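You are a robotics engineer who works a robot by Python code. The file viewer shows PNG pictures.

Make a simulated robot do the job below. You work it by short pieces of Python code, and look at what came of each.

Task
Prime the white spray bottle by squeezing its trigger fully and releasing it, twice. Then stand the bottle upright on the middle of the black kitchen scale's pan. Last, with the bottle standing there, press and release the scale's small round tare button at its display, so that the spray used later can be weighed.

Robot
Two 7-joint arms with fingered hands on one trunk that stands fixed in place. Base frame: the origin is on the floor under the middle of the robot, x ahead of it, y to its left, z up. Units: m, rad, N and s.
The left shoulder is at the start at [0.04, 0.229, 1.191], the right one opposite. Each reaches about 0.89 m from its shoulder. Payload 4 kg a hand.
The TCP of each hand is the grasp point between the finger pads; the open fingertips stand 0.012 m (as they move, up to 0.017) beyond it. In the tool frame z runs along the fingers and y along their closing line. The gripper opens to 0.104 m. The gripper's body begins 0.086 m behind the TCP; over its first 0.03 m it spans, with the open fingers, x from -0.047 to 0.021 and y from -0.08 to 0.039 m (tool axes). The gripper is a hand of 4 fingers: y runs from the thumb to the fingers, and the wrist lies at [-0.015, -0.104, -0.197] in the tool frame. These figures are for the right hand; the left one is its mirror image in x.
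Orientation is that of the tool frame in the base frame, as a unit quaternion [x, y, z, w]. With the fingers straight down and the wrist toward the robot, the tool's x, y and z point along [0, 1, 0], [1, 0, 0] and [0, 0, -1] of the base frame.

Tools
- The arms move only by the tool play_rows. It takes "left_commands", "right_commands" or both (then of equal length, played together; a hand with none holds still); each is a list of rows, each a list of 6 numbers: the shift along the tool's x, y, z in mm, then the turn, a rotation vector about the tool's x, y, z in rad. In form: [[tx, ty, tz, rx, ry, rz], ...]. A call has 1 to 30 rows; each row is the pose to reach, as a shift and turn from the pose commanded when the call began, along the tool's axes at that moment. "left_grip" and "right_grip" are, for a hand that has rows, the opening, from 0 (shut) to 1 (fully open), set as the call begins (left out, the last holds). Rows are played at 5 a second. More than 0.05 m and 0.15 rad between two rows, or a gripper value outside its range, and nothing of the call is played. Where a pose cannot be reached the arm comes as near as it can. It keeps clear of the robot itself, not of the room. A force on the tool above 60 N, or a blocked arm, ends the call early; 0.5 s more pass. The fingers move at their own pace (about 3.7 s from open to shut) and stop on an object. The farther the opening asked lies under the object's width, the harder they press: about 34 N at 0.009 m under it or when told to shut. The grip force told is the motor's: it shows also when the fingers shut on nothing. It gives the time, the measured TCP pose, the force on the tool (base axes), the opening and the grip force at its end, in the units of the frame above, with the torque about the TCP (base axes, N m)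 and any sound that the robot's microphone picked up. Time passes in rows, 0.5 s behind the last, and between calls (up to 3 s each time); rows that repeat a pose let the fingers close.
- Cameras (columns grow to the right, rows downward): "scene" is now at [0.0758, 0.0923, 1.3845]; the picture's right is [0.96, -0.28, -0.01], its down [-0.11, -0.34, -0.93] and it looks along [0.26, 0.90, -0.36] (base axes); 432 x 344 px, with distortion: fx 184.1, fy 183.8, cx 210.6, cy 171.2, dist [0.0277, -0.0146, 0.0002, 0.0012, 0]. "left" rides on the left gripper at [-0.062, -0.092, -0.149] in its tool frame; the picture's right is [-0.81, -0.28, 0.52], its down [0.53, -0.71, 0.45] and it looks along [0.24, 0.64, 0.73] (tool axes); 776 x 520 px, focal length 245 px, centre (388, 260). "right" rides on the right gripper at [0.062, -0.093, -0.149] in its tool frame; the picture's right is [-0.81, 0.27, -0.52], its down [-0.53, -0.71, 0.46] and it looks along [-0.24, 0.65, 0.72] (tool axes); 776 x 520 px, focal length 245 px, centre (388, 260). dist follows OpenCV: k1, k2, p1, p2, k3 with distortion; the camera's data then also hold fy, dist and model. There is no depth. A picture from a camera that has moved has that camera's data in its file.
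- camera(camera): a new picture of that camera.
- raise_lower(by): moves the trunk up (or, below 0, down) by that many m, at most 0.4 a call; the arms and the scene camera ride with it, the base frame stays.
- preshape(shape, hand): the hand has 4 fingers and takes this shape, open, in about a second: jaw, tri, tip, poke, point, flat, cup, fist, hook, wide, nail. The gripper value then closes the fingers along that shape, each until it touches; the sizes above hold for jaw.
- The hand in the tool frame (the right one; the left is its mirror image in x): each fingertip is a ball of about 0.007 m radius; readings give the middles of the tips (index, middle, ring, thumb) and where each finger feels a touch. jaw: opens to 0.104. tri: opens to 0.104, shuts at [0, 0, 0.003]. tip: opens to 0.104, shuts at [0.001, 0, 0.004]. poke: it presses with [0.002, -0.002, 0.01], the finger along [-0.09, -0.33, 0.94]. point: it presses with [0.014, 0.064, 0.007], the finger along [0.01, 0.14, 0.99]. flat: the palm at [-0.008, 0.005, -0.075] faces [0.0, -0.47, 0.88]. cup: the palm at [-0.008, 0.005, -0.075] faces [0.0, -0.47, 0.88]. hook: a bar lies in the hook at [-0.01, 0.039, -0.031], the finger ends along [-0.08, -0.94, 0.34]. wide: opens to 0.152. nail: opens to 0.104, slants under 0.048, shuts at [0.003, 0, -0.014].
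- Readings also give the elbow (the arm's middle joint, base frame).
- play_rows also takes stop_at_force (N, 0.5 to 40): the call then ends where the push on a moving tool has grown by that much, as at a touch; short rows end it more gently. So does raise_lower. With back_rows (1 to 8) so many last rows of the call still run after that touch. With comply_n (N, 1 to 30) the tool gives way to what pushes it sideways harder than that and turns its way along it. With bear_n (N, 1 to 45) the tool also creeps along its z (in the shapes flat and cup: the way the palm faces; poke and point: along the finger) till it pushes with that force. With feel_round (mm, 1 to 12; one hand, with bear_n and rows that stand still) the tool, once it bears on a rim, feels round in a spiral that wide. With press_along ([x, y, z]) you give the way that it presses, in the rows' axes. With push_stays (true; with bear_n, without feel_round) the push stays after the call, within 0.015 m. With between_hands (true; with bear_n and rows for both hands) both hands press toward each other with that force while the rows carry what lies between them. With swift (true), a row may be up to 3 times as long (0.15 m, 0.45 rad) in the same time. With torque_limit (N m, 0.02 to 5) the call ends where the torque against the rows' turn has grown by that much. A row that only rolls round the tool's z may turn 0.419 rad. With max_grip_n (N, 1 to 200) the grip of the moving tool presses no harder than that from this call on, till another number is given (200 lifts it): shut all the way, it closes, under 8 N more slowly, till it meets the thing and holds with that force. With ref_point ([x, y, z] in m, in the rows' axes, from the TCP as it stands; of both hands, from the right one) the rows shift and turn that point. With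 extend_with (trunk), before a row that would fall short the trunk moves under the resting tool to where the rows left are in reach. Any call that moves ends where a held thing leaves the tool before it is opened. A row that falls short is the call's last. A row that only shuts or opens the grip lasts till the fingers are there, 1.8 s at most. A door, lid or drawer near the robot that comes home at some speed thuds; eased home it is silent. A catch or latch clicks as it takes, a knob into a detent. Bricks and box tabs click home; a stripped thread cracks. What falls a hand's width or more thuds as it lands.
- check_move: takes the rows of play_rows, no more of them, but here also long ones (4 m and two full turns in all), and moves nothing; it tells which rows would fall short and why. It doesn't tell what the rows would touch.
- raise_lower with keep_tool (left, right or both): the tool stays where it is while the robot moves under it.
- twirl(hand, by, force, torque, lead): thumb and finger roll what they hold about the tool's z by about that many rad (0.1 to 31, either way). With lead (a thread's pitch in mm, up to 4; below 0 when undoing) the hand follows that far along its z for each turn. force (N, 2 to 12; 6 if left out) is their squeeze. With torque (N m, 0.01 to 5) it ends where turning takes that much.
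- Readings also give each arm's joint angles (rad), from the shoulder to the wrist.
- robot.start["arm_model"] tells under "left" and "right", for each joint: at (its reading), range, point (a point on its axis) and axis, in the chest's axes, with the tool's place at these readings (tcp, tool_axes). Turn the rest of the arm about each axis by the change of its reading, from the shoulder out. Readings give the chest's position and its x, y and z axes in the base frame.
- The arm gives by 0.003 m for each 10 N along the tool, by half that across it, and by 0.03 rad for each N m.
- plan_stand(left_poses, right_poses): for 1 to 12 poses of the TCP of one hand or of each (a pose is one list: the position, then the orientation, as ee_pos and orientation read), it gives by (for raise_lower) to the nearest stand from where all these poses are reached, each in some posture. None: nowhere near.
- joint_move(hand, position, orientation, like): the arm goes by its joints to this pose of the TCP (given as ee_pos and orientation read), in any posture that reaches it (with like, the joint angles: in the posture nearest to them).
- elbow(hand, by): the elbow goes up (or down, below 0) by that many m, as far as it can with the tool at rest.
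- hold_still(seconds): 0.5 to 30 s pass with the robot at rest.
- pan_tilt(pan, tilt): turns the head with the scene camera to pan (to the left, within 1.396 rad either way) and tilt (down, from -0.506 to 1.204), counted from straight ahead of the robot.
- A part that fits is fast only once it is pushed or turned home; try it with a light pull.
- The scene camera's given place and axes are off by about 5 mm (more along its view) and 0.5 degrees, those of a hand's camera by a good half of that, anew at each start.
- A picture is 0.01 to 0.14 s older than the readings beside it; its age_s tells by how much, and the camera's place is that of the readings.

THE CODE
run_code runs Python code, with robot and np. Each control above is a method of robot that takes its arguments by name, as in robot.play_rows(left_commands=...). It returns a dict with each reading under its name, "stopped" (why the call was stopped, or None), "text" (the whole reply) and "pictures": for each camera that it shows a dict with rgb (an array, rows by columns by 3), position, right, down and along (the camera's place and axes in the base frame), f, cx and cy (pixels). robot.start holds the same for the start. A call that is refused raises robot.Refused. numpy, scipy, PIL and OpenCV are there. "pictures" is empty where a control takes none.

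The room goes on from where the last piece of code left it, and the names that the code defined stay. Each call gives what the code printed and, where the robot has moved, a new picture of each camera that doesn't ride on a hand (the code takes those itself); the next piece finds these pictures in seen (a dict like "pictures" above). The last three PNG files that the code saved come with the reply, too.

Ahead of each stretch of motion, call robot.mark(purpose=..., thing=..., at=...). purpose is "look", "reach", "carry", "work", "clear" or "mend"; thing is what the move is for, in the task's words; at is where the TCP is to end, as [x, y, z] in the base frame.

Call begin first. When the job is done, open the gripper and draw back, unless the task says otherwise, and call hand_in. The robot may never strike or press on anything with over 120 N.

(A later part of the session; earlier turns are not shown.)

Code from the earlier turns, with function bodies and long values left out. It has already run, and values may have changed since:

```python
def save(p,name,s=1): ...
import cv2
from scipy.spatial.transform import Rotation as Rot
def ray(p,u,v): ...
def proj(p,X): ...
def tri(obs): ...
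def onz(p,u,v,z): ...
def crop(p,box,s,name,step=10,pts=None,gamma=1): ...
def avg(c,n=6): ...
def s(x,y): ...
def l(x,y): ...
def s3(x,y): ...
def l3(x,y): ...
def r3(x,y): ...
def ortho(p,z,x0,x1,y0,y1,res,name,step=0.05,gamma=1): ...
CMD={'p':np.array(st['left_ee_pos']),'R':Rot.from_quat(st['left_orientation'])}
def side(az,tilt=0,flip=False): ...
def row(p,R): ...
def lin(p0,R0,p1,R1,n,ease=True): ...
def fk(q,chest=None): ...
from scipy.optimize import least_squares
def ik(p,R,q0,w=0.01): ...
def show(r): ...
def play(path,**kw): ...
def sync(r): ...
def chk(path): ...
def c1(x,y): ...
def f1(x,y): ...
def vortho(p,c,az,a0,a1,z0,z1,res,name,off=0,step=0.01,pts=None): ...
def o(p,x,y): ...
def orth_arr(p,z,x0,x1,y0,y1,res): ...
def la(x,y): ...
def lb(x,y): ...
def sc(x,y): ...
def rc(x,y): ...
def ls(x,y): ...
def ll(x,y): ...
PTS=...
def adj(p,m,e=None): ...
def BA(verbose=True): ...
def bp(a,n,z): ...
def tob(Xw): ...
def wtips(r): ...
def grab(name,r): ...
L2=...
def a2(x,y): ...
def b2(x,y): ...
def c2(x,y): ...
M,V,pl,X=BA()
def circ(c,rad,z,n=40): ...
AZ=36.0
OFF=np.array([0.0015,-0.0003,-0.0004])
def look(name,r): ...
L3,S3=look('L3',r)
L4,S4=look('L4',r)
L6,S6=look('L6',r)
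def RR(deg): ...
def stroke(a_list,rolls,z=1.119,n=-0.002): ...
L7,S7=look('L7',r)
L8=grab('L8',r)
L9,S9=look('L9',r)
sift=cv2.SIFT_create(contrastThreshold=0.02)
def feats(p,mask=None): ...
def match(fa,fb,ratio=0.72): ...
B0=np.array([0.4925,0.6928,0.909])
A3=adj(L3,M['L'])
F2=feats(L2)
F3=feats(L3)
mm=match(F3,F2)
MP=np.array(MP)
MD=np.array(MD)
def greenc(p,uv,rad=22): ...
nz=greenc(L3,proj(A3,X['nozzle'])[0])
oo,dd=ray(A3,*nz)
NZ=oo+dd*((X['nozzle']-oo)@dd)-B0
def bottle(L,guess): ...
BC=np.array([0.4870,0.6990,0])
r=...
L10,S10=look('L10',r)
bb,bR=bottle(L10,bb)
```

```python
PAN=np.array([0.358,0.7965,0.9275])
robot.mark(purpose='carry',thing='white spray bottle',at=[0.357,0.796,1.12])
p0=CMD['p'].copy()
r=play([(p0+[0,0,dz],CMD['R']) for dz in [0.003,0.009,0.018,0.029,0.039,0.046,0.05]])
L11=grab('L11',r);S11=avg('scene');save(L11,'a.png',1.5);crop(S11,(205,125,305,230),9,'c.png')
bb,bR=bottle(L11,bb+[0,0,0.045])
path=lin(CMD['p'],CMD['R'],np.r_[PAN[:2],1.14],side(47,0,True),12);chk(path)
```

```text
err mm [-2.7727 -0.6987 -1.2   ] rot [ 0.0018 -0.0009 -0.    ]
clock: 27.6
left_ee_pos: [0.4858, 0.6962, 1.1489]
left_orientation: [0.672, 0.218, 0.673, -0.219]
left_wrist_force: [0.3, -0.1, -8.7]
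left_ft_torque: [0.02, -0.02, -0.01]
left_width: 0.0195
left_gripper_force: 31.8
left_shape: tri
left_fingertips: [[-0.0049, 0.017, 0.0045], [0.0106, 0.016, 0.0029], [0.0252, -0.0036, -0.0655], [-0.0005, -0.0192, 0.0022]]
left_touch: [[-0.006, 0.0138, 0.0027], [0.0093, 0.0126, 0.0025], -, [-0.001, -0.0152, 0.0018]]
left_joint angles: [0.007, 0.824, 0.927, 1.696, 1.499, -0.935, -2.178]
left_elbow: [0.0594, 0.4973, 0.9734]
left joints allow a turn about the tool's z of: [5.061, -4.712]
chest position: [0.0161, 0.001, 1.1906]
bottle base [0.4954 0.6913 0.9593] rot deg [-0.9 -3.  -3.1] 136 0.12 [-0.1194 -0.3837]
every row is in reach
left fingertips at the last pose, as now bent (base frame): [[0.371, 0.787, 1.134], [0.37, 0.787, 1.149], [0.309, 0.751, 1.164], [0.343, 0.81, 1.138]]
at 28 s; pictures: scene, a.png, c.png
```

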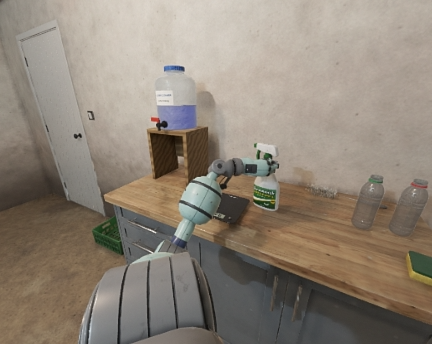

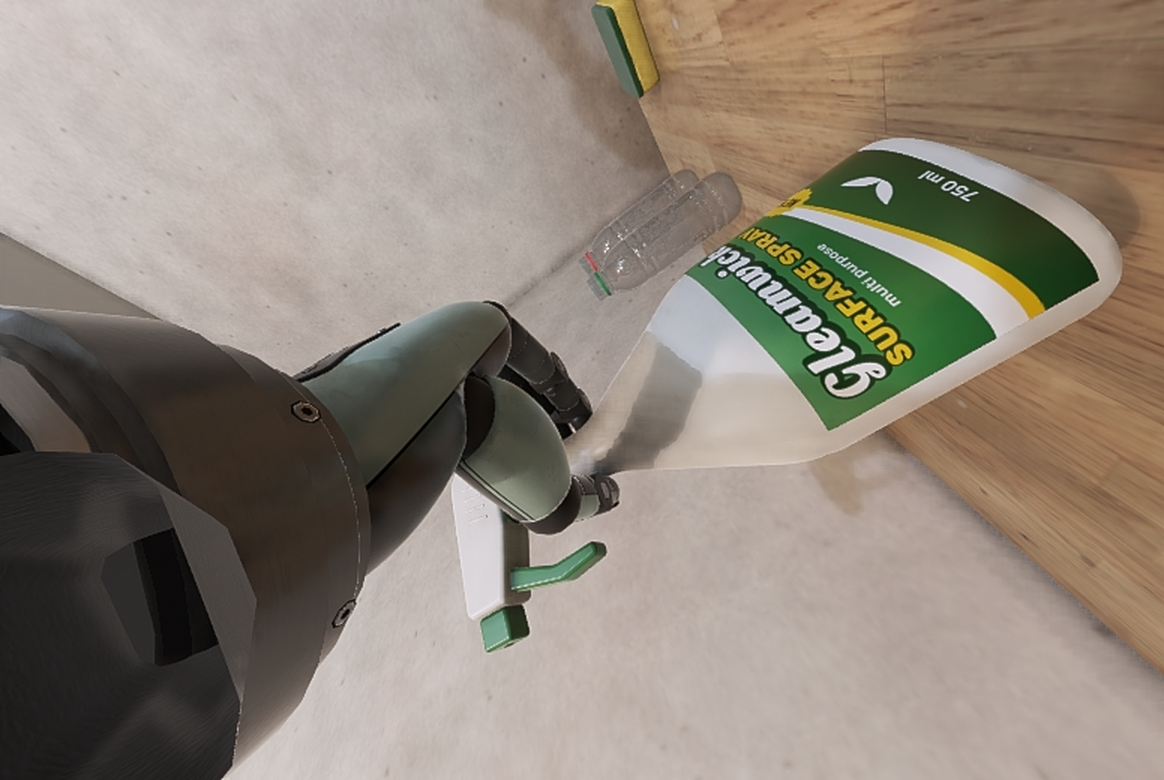

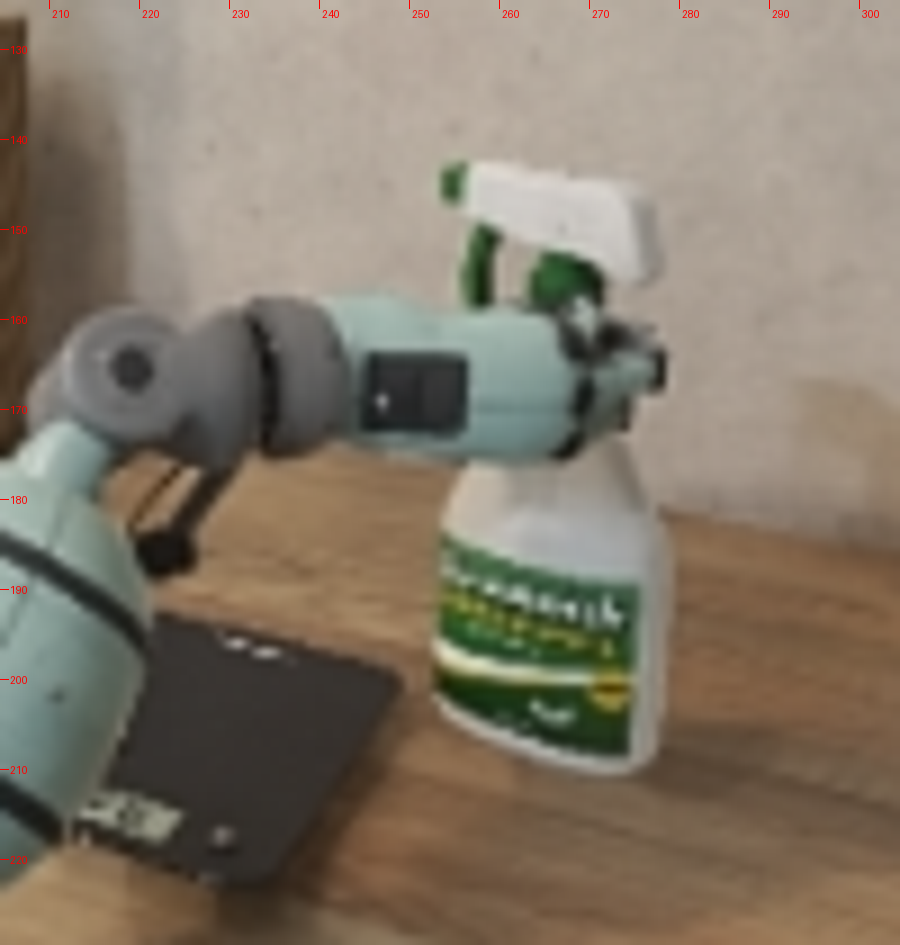

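```python
def hand_for(bb,bR,bt,yaw):
    D=Rot.from_euler('z',yaw,degrees=True)*bR.inv()
    return bt+D.apply(CMD['p']-bb),D*CMD['R']
pt,Rt=hand_for(bb,bR,PAN+[0,0,0.012],8)
path=lin(CMD['p'],CMD['R'],pt,Rt,13)
z0=CMD['p'][2]
for i,(p,_) in enumerate(path):
    t=np.clip((i+1-7)/6,0,1);p[2]=z0+(pt[2]-z0)*(3*t*t-2*t**3)
print(pt)
if chk(path):
    robot.mark(purpose='carry',thing='white spray bottle',at=(pt-[0,0,0.012]).tolist())
    r=play(path)
    L12=grab('L12',r);S12=avg('scene');save(L12,'a.png',1.5);crop(S12,(175,125,275,230),9,'c.png')
    bb,bR=bottle(L12,PAN+[0,0,0.012])
    ortho(adj(L12,M['L']),0.9275,0.2,0.5,0.64,0.94,0.0003,'b.png',0.02,gamma=0.7)
```

```text
[0.3605 0.7992 1.1305]
every row is in reach
left fingertips at the last pose, as now bent (base frame): [[0.373, 0.79, 1.124], [0.373, 0.79, 1.139], [0.313, 0.754, 1.156], [0.346, 0.813, 1.129]]
err mm [-2.8013  1.6633 -1.4981] rot [ 0.0011 -0.0023  0.0015]
clock: 30.8
left_ee_pos: [0.3577, 0.8009, 1.129]
left_orientation: [0.663, 0.273, 0.632, -0.293]
left_wrist_force: [0.2, -0.4, -8.4]
left_ft_torque: [-0.05, -0.06, 0.04]
left_width: 0.0184
left_gripper_force: 30.7
left_shape: tri
left_fingertips: [[-0.0063, 0.0178, 0.0037], [0.009, 0.0165, 0.0042], [0.0252, -0.0036, -0.0655], [0.001, -0.0192, 0.0019]]
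left_touch: [[-0.0067, 0.0133, 0.0027], [0.0092, 0.0133, 0.0024], -, [-0.0001, -0.0147, 0.0011]]
left_joint angles: [-0.143, 0.796, 1.29, 1.595, 1.496, -1.093, -2.293]
left_elbow: [0.0172, 0.495, 0.973]
left joints allow a turn about the tool's z of: [2.967, -4.538]
chest position: [0.0158, 0.0011, 1.1906]
bottle base [0.3444 0.8096 0.9392] rot deg [3.6 3.6 8.9] 121 0.14 [-0.0404 -0.2067]
at 31 s; pictures: scene, a.png, c.png, b.png
```

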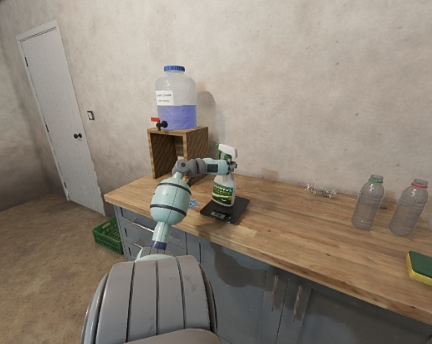

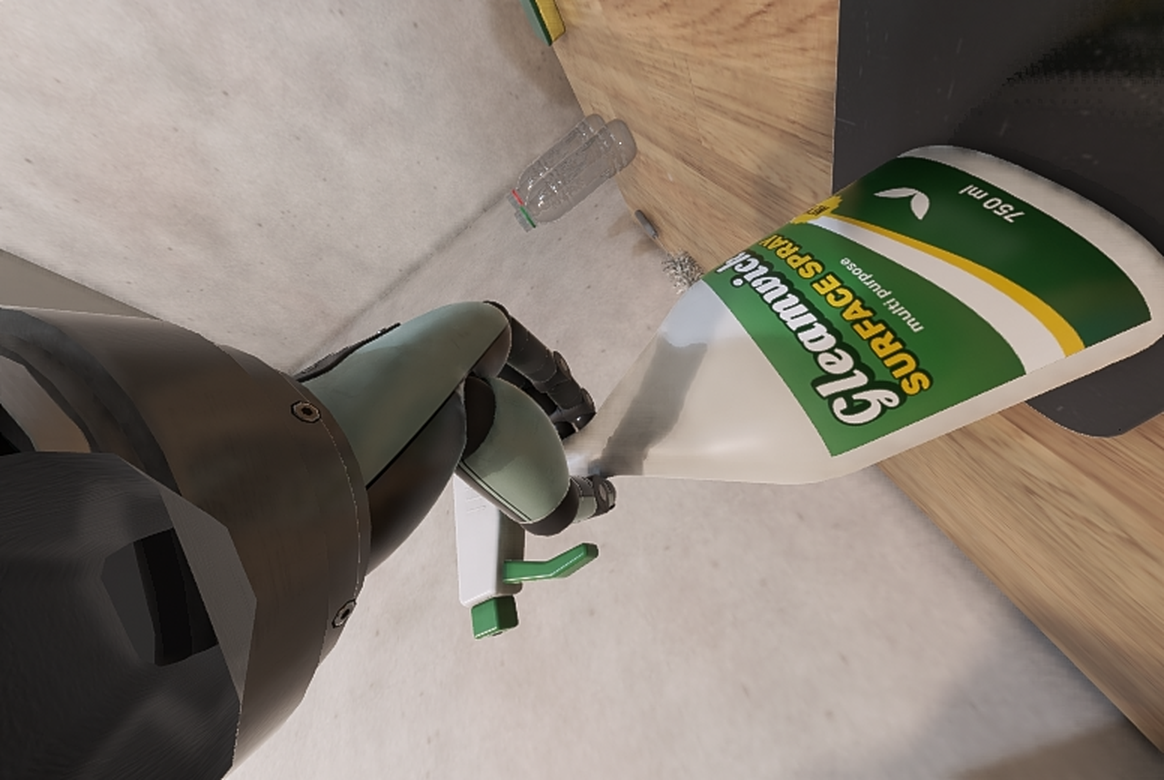

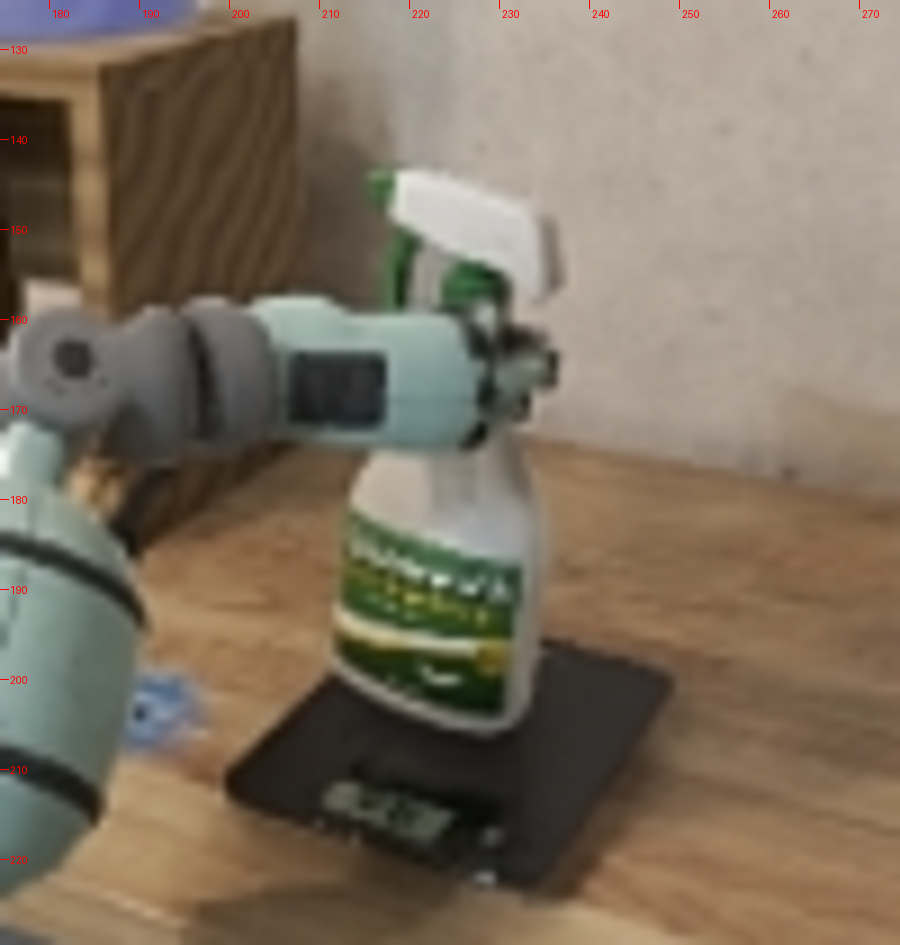

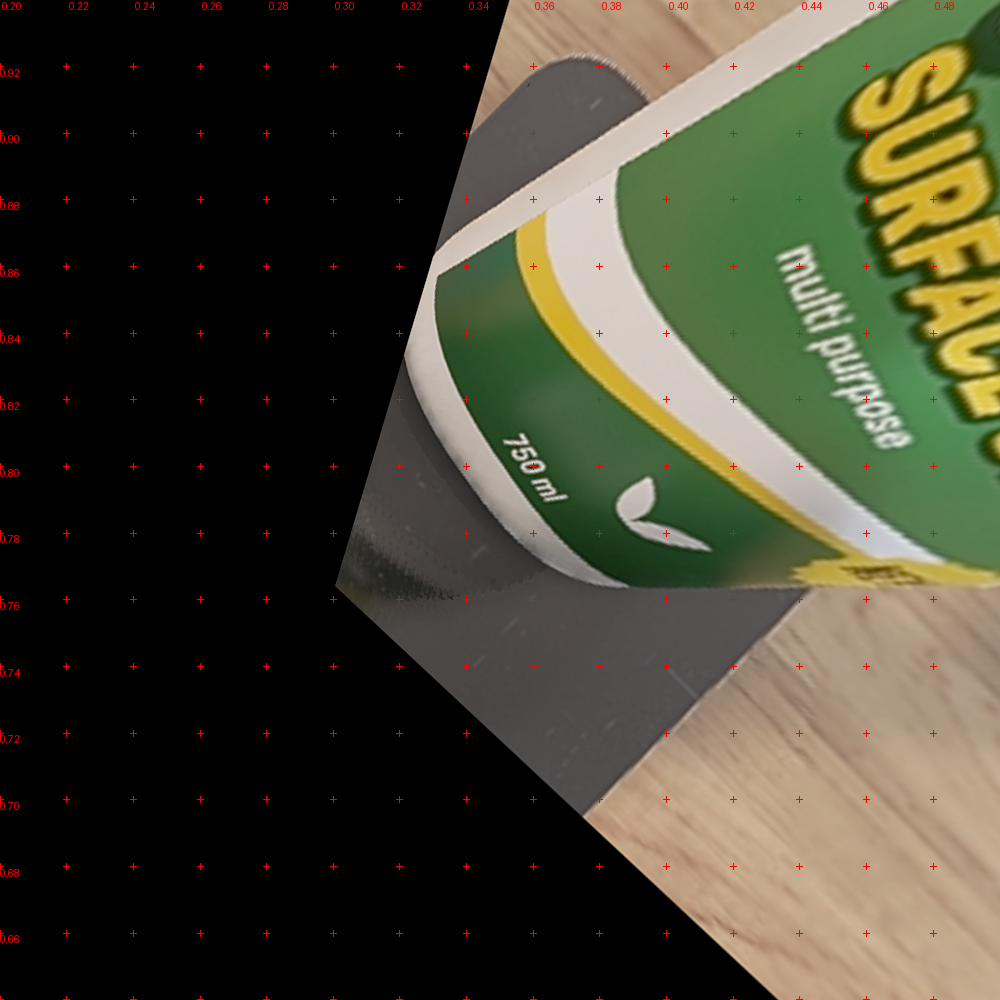

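```python
L13=grab('L13',r);bb,bR=bottle(L13,PAN+[0,0,0.012]);print(L13['position'],L12['position'])
S13=avg('scene');crop(S13,(175,125,275,230),9,'c.png')
```

```text
bottle base [0.3444 0.8096 0.9392] rot deg [3.6 3.6 8.9] 120 0.15 [ 0.0161 -0.2473]
[0.1856 0.7543 1.0764] [0.1856 0.7543 1.0764]
at 31 s; pictures: c.png
```

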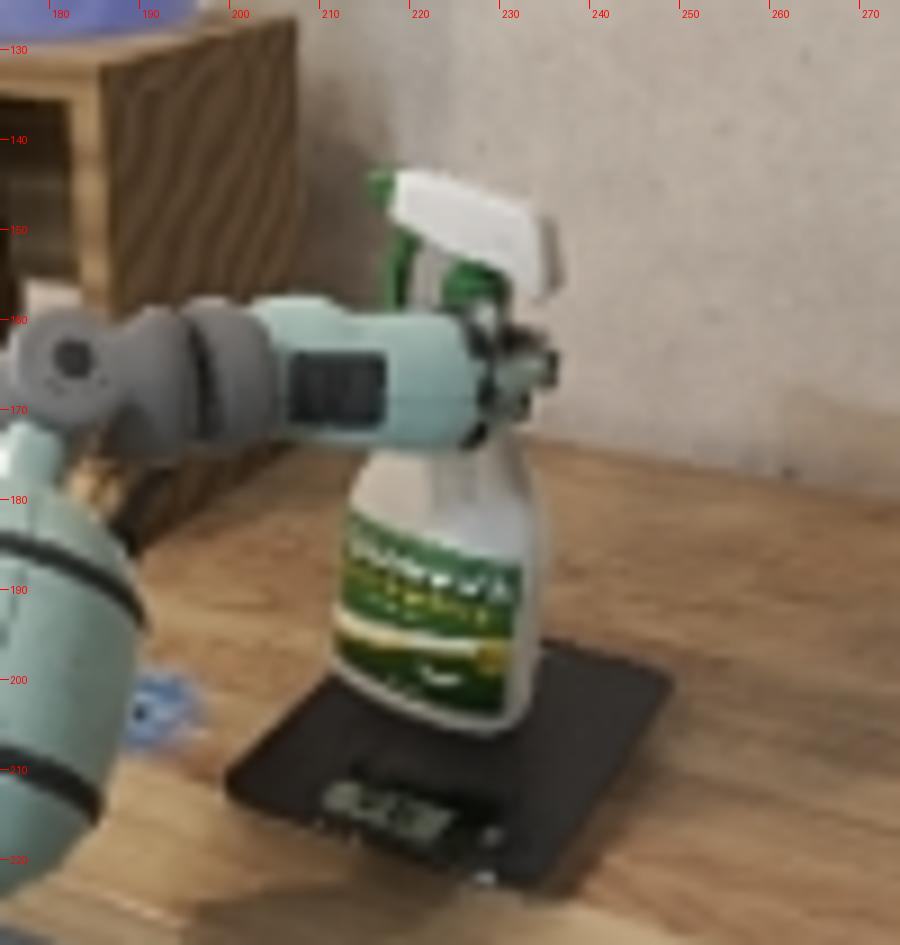

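```python
Rt=CMD['R']*Rot.from_euler('z',-3.0,degrees=True)
pt=CMD['p']+[0.001,-0.0025,-0.0055]
r=play(lin(CMD['p'],CMD['R'],pt,Rt,5))
L13=grab('L13',r);bb,bR=bottle(L13,PAN+[0,0,0.006]);save(L13,'a.png',1.5)
```

```text
err mm [-3.1013 -0.8367 -1.5981] rot [-0.0006  0.0013  0.0033]
clock: 32.0
left_ee_pos: [0.3584, 0.7959, 1.1234]
left_orientation: [0.657, 0.291, 0.638, -0.277]
left_wrist_force: [0.4, 0.0, -8.1]
left_ft_torque: [-0.04, -0.02, 0.01]
left_width: 0.0184
left_gripper_force: 30.9
left_shape: tri
left_fingertips: [[-0.0063, 0.0178, 0.0037], [0.009, 0.0165, 0.0042], [0.0252, -0.0036, -0.0655], [0.001, -0.0192, 0.0019]]
left_touch: [[-0.0065, 0.0137, 0.003], [0.0088, 0.0128, 0.0019], -, [0.0005, -0.0156, 0.0004]]
left_joint angles: [-0.127, 0.768, 1.283, 1.606, 1.504, -1.073, -2.278]
left_elbow: [0.0197, 0.4873, 0.9625]
left joints allow a turn about the tool's z of: [2.967, -4.538]
chest position: [0.0158, 0.0011, 1.1906]
bottle base [0.3531 0.7996 0.9325] rot deg [1.3 1.8 8.9] 108 0.14 [-0.1259 -0.0145]
at 32 s; pictures: scene, a.png
```

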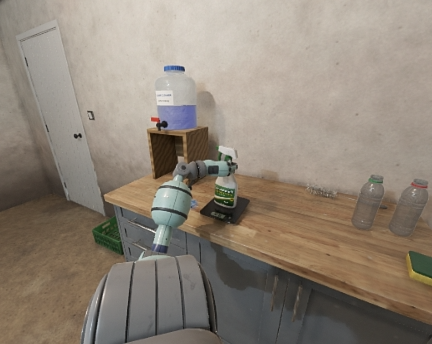

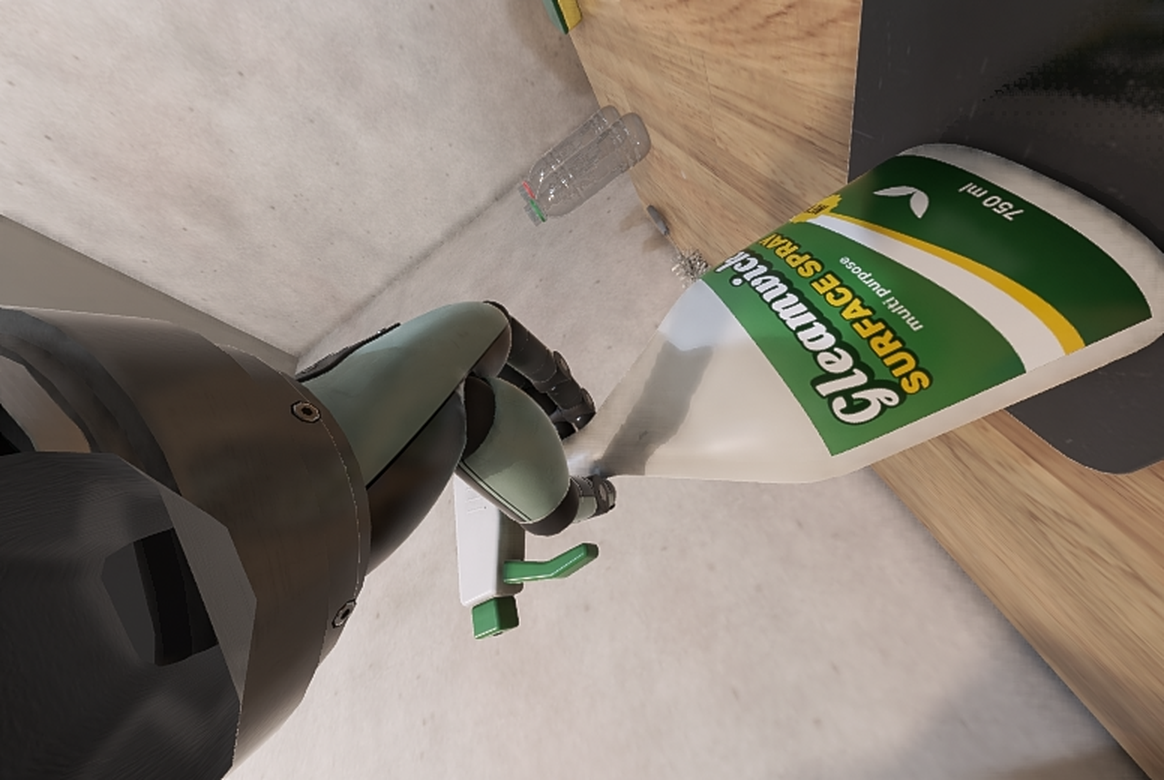

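```python
PAN=np.array([0.3572,0.7957,0.9275])
pt,Rt=hand_for(bb,bR,PAN+[0,0,0.002],8.9)
path=lin(CMD['p'],CMD['R'],pt,Rt,3,False)+[(pt-[0,0,d],Rt) for d in [0.001,0.002,0.003,0.004,0.005,0.006,0.007]]
r=play(path,stop_at_force=7)
L14=grab('L14',r);bb,bR=bottle(L14,PAN);save(L14,'a.png',1.5)
S14=avg('scene');crop(S14,(175,125,275,230),9,'c.png')
```

```text
clock: 34.8
left_ee_pos: [0.3567, 0.796, 1.1178]
left_orientation: [0.648, 0.303, 0.647, -0.265]
left_wrist_force: [-0.3, 1.2, -4.3]
left_ft_torque: [-0.03, -0.08, -0.02]
left_width: 0.0186
left_gripper_force: 30.8
left_shape: tri
left_fingertips: [[-0.0063, 0.0178, 0.0037], [0.009, 0.0165, 0.0042], [0.0252, -0.0036, -0.0655], [0.0015, -0.0183, 0.0017]]
left_touch: [[-0.0067, 0.0128, 0.0033], [0.0085, 0.0129, 0.0016], -, [0.0014, -0.015, 0.0015]]
left_joint angles: [-0.112, 0.74, 1.288, 1.599, 1.527, -1.065, -2.293]
left_elbow: [0.0203, 0.4842, 0.9585]
left joints allow a turn about the tool's z of: [3.142, -4.538]
chest position: [0.0163, 0.0007, 1.1909]
stopped in row 10 (left hand): the force on the tool changed by as much as was asked; the commanded pose now lies on the row's line, as far along as the tool got
bottle base [0.3541 0.7957 0.9269] rot deg [0.6 0.6 9. ] 116 0.14 [-0.5656 -0.1822]
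at 35 s; pictures: scene, a.png, c.png
```

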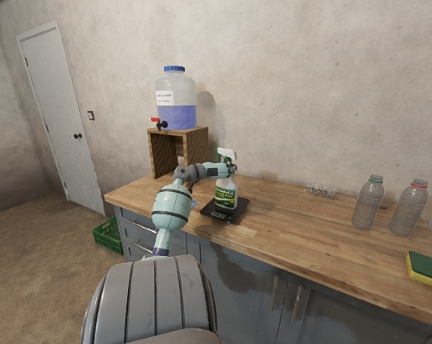

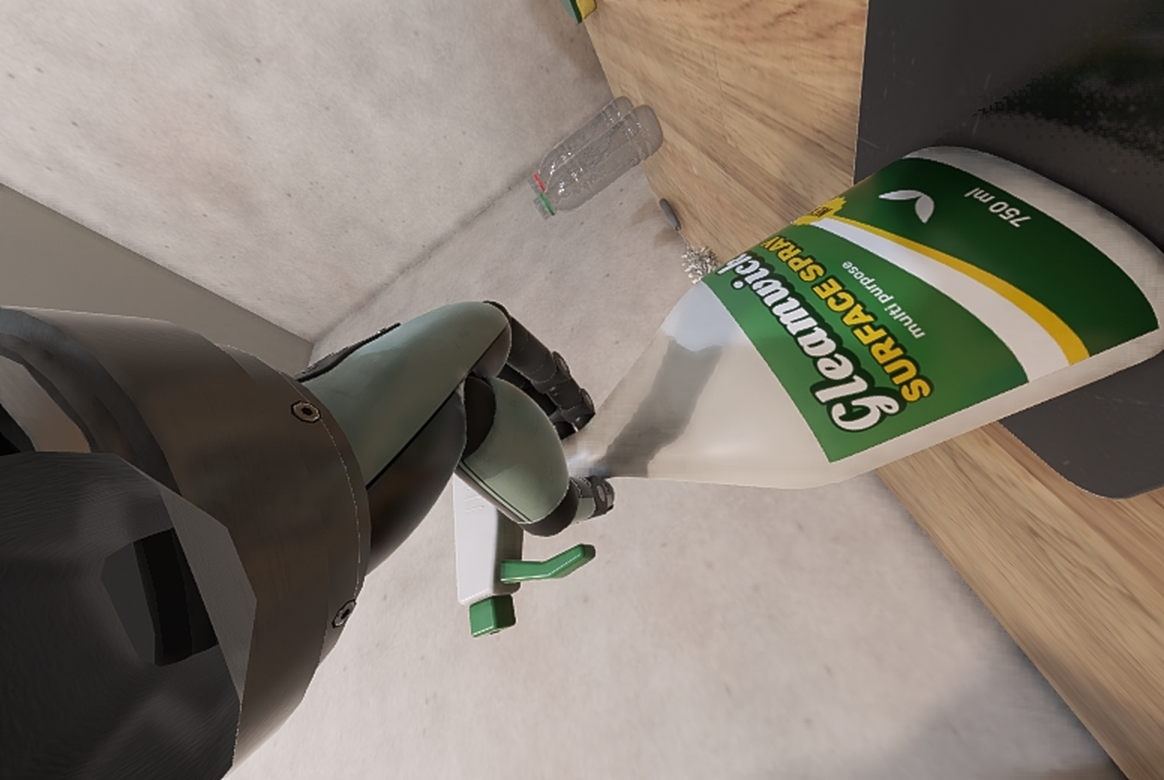

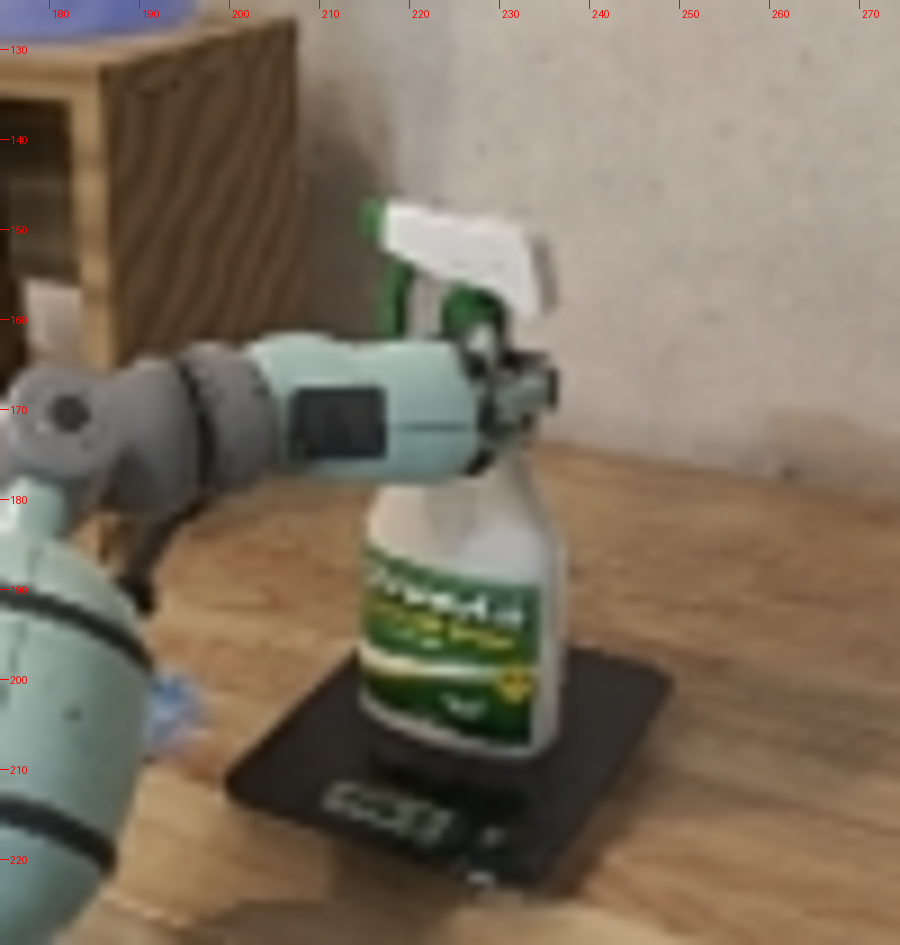

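```python
p0=CMD['p'].copy();zt=CMD['R'].apply([0,0,1]);zt[2]=0
robot.mark(purpose='clear',thing='white spray bottle',at=(p0-0.085*zt).tolist())
p1=p0-[0,0,0.0012]
path=[(p0-[0,0,0.0006],CMD['R'])]+[(p1,CMD['R'])]*4+lin(p1,CMD['R'],p1-0.085*zt,CMD['R'],7)
r=play(path,left_grip=0.46)
L15=grab('L15',r);bb,bR=bottle(L15,PAN);save(L15,'a.png',1.5)
S15=avg('scene');crop(S15,(175,125,275,230),9,'c.png')
ortho(adj(L15,M['L']),0.9275,0.2,0.5,0.64,0.94,0.0003,'b.png',0.02,gamma=0.7)
```

```text
err mm [ 0.5919  1.9852 -1.    ] rot [0.002  0.0024 0.0005]
clock: 40.1
left_ee_pos: [0.2997, 0.7355, 1.1156]
left_orientation: [0.648, 0.302, 0.646, -0.266]
left_wrist_force: [-0.4, 0.1, -0.2]
left_ft_torque: [0.01, -0.01, -0.01]
left_width: 0.047
left_gripper_force: 0.0
left_shape: tri
left_fingertips: [[-0.0085, 0.0307, 0.0036], [0.0081, 0.0309, 0.0043], [0.0248, -0.0073, -0.0562], [0.0001, -0.032, 0.0031]]
left_joint angles: [-0.222, 0.571, 1.436, 1.887, 1.539, -1.14, -2.183]
left_elbow: [-0.0133, 0.4402, 0.9248]
left joints allow a turn about the tool's z of: [2.967, -6.283]
chest position: [0.0161, 0.0003, 1.1909]
bottle base [0.3553 0.7958 0.9291] rot deg [ 0.2 -0.3  9. ] 80 0.17 [ 0.0472 -0.2054]
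at 40 s; pictures: scene, a.png, c.png, b.png
```

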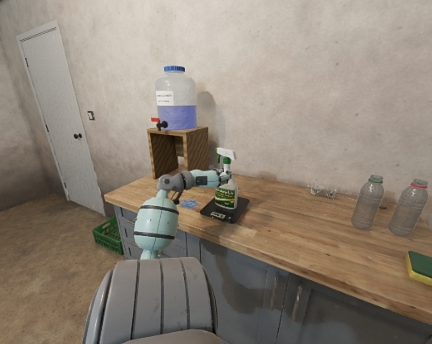

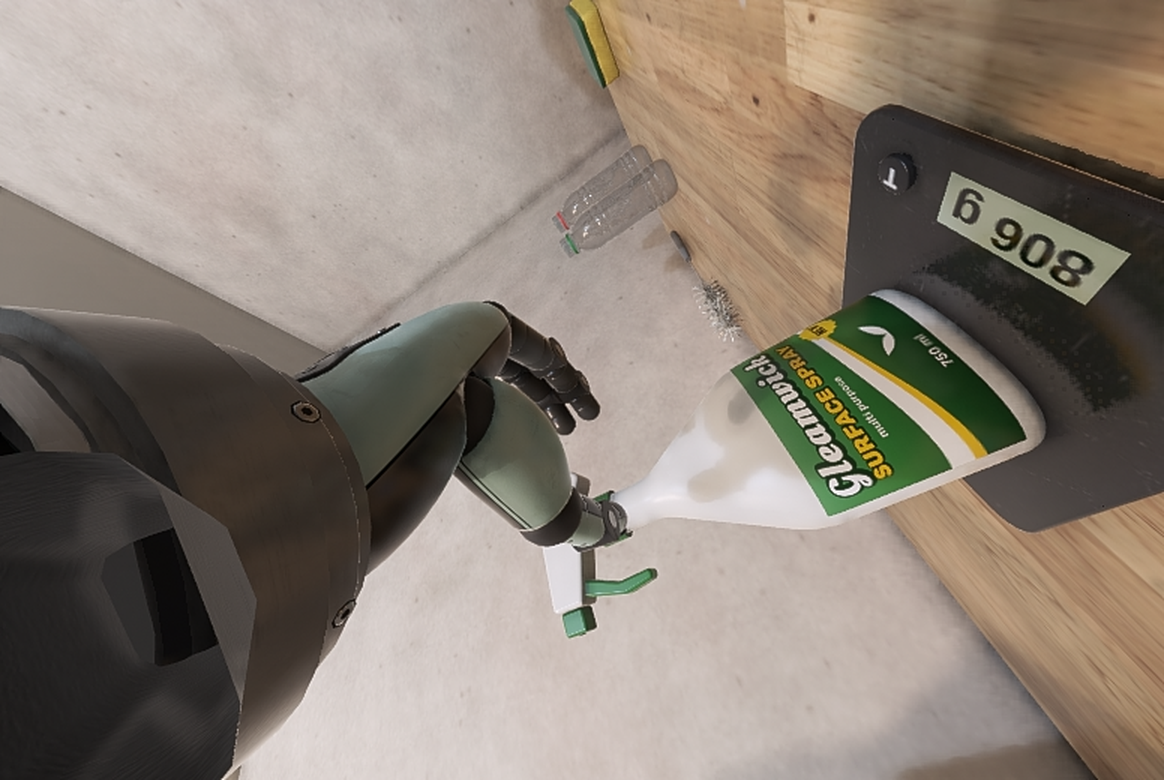

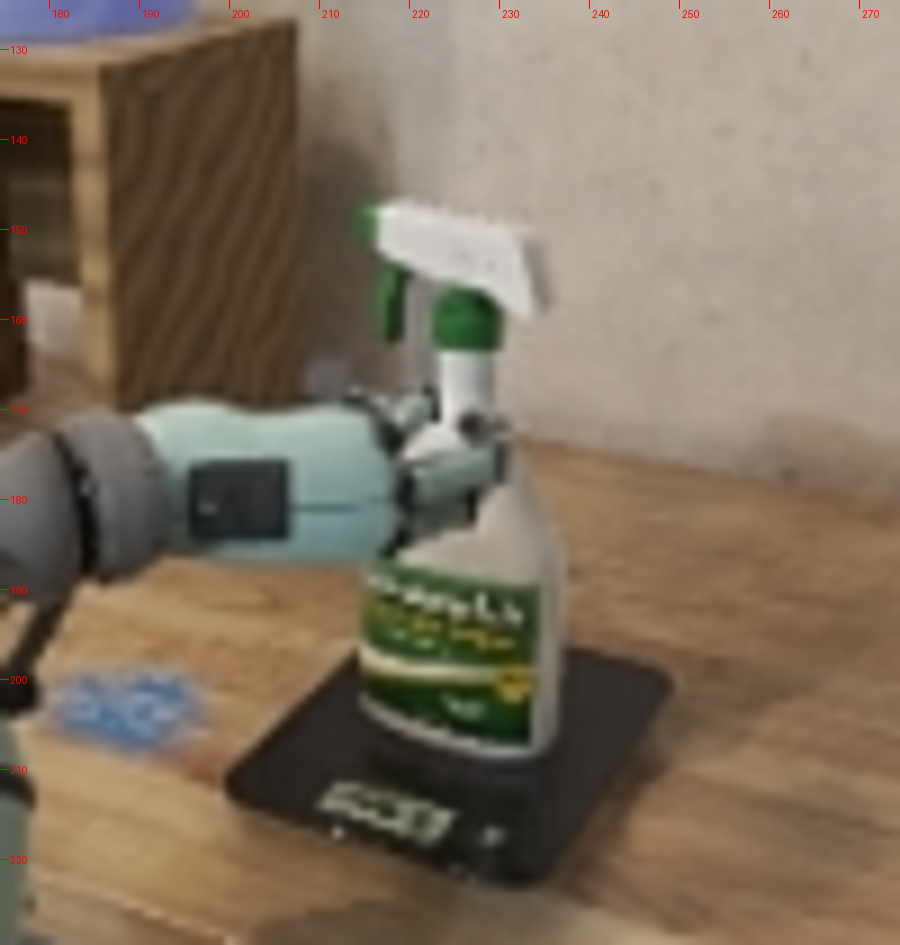

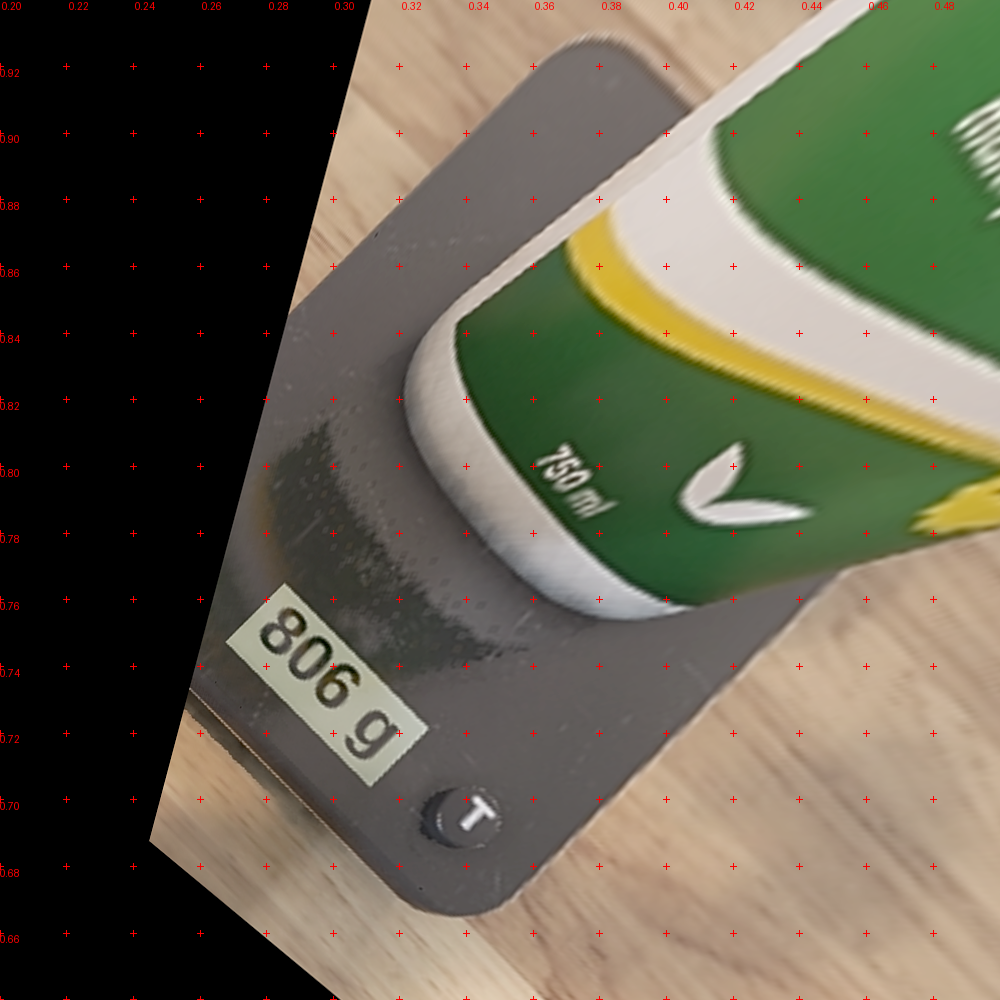

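```python
A15=adj(L15,M['L'])
def o15(x,y):
    uv=proj(A15,[0.2+x*0.0003,0.94-y*0.0003,0.9275])[0];return (L15,uv[0],uv[1])
PTS['T']=[s(539,746),l(548,639),ls(911,415),o15(471,815)]
PTS['dispUR'].append(o15(429,728));PTS['disp'].append(o15(327,685))
M,V,pl,X=BA(False)
print(X['T'],X['disp'],X['dispUR'],[(p['id'],np.round(proj(V[p['id']],X['T'])[0]-[u,v],1)) for p,u,v in PTS['T']])
robot.mark(purpose='reach',thing="scale's tare button",at=(X['T']+[0,0,0.01]).tolist())
r=robot.preshape(shape='poke',hand='left');print(r['left_fingertips'],r['left_width'])
def down(az,t):
    a=np.radians(az);t=np.radians(t);h=np.array([np.cos(a),np.sin(a),0]);up=np.array([0,0,1.])
    z=h*np.sin(t)-up*np.cos(t);y=h*np.cos(t)+up*np.sin(t)
    return Rot.from_matrix(np.stack([np.cross(y,z),y,z],1))
for az in (0,15,30):
    Rb=down(az,20)
    print(az,np.degrees((Rb*CMD['R'].inv()).magnitude()))
    chk(lin(CMD['p'],CMD['R'],X['T']+[0,0,0.04],Rb,14)+[(X['T']+[0,0,0.008],Rb)])
L16=grab('L16',r);save(L16,'a.png',1.5)
S16=avg('scene');crop(S16,(125,125,275,250),7,'c.png')
```

```text
{'L': array([-0.0022, -0.0004, -0.005 ,  0.0033,  0.0003,  0.004 ]), 'S': array([ 0.0013, -0.0024,  0.0084,  0.0047,  0.0032, -0.0025]), 'R': array([ 0.0006, -0.0008,  0.0004,  0.0001,  0.0014,  0.0022])} plane [ 0.9098 -0.0005  0.0044] [0.0019 0.0045 0.0049]
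[0.3327 0.6947 0.9314] [0.2929 0.7331 0.9303] [0.3234 0.7205 0.9298] [('S0', array([-0.1,  0.3])), ('L0', array([-0.2,  0.2])), ('L1', array([-0.3,  0.1])), ('L15', array([ 0. , -0.3]))]
[[-0.0018, 0.0074, 0.0054], [0.0092, -0.0034, -0.0428], [0.025, -0.0073, -0.0507], [-0.0105, 0.0011, -0.0391]] 0.0001
0 89.70034051217793
every row is in reach
left fingertips at the last pose, as now bent (base frame): [[0.34, 0.693, 0.936], [0.315, 0.704, 0.977], [0.309, 0.72, 0.984], [0.32, 0.685, 0.975]]
15 93.3475899841554
every row is in reach
left fingertips at the last pose, as now bent (base frame): [[0.34, 0.695, 0.936], [0.313, 0.699, 0.977], [0.303, 0.713, 0.984], [0.323, 0.682, 0.975]]
30 98.67401626975355
every row is in reach
left fingertips at the last pose, as now bent (base frame): [[0.34, 0.697, 0.936], [0.312, 0.694, 0.977], [0.299, 0.705, 0.984], [0.327, 0.68, 0.975]]
at 42 s; pictures: scene, a.png, c.png
```

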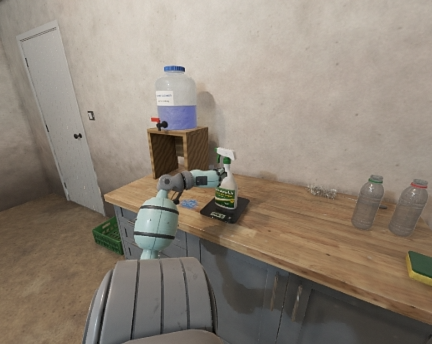

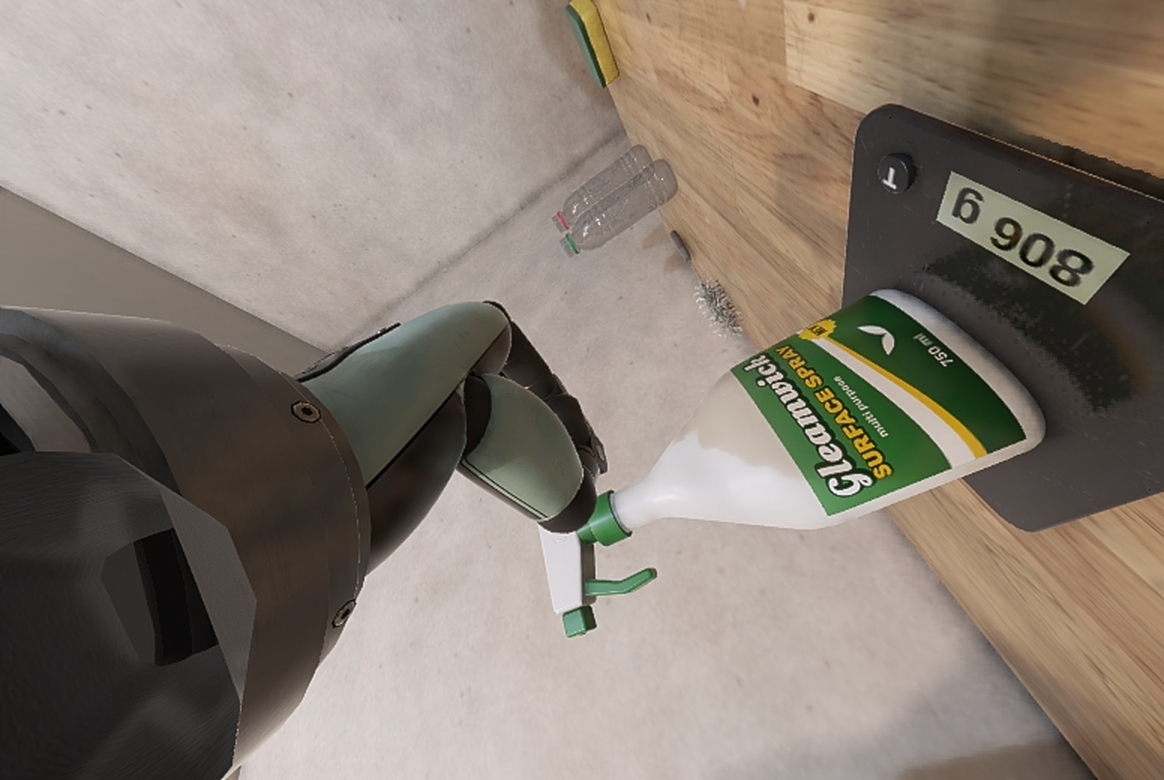

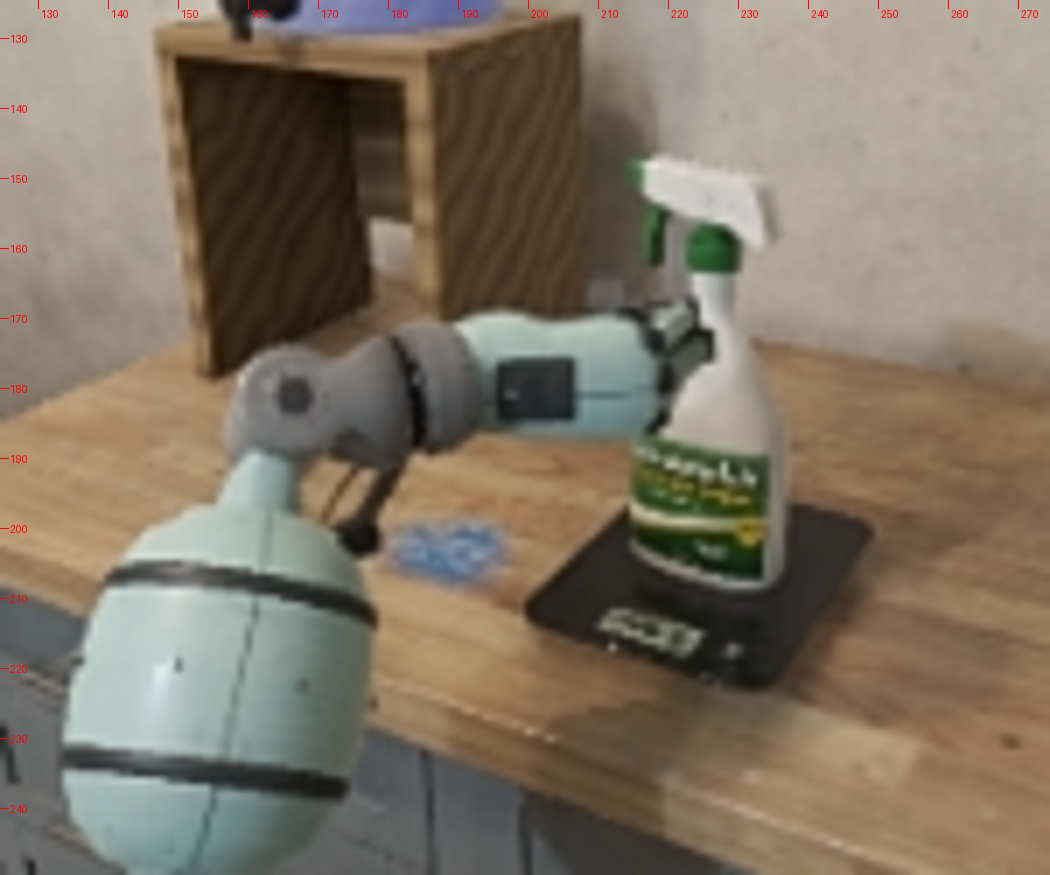

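```python
import itertools
T=X['T'].copy();Rb=down(8,27);TIP=np.array([-0.0025,0.002,0.004])
pt=T+[0,0,0.007+0.02]-Rb.apply(TIP)
path=lin(CMD['p'],CMD['R'],pt,Rb,15)
nn=np.array([.7071,.7071,0])
for i,(p,_) in enumerate(path): p-=nn*0.015*np.sin(np.pi*(i+1)/15)
box=np.array(list(itertools.product([-0.023,0.047],[-0.055,0.041],[-0.129,-0.03])))
print([round(float(((p+R.apply(box)-bb)@nn).max()),3) for p,R in path])
if chk(path):
    r=play(path)
    print(wtips(r)[0]-T)
    L17=grab('L17',r);A17=adj(L17,M['L']);save(L17,'a.png',1.5)
    crop(A17,(350,260,480,400),7,'b.png',pts=[T,wtips(r)[0]],gamma=0.6)
    S17=avg('scene');crop(S17,(165,135,275,240),9,'c.png',gamma=0.8)
```

```text
[-0.112, -0.111, -0.109, -0.106, -0.102, -0.097, -0.092, -0.085, -0.078, -0.072, -0.065, -0.058, -0.053, -0.047, -0.042]
every row is in reach
left fingertips at the last pose, as now bent (base frame): [[0.337, 0.696, 0.958], [0.305, 0.703, 0.996], [0.296, 0.718, 1.002], [0.313, 0.685, 0.995]]
err mm [-0.4322  0.3065 -0.6024] rot [ 0.0027 -0.0007 -0.0051]
clock: 45.2
left_ee_pos: [0.3284, 0.697, 0.9605]
left_orientation: [0.64, 0.732, 0.177, 0.153]
left_wrist_force: [0.4, -0.7, -0.7]
left_ft_torque: [-0.02, 0.03, -0.02]
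left_width: 0.0001
left_gripper_force: 0.0
left_shape: poke
left_fingertips: [[-0.0017, 0.0003, 0.0029], [0.009, -0.004, -0.047], [0.0245, -0.0067, -0.0546], [-0.0065, -0.0022, -0.0407]]
left_joint angles: [-0.178, 0.602, 1.257, 1.721, 1.237, -1.363, -0.698]
left_elbow: [0.0018, 0.4481, 0.928]
left joints allow a turn about the tool's z of: [2.618, -4.712]
chest position: [0.0161, 0.0003, 1.1909]
[-0.0025  0.0008  0.0266]
at 45 s; pictures: scene, a.png, b.png, c.png
```

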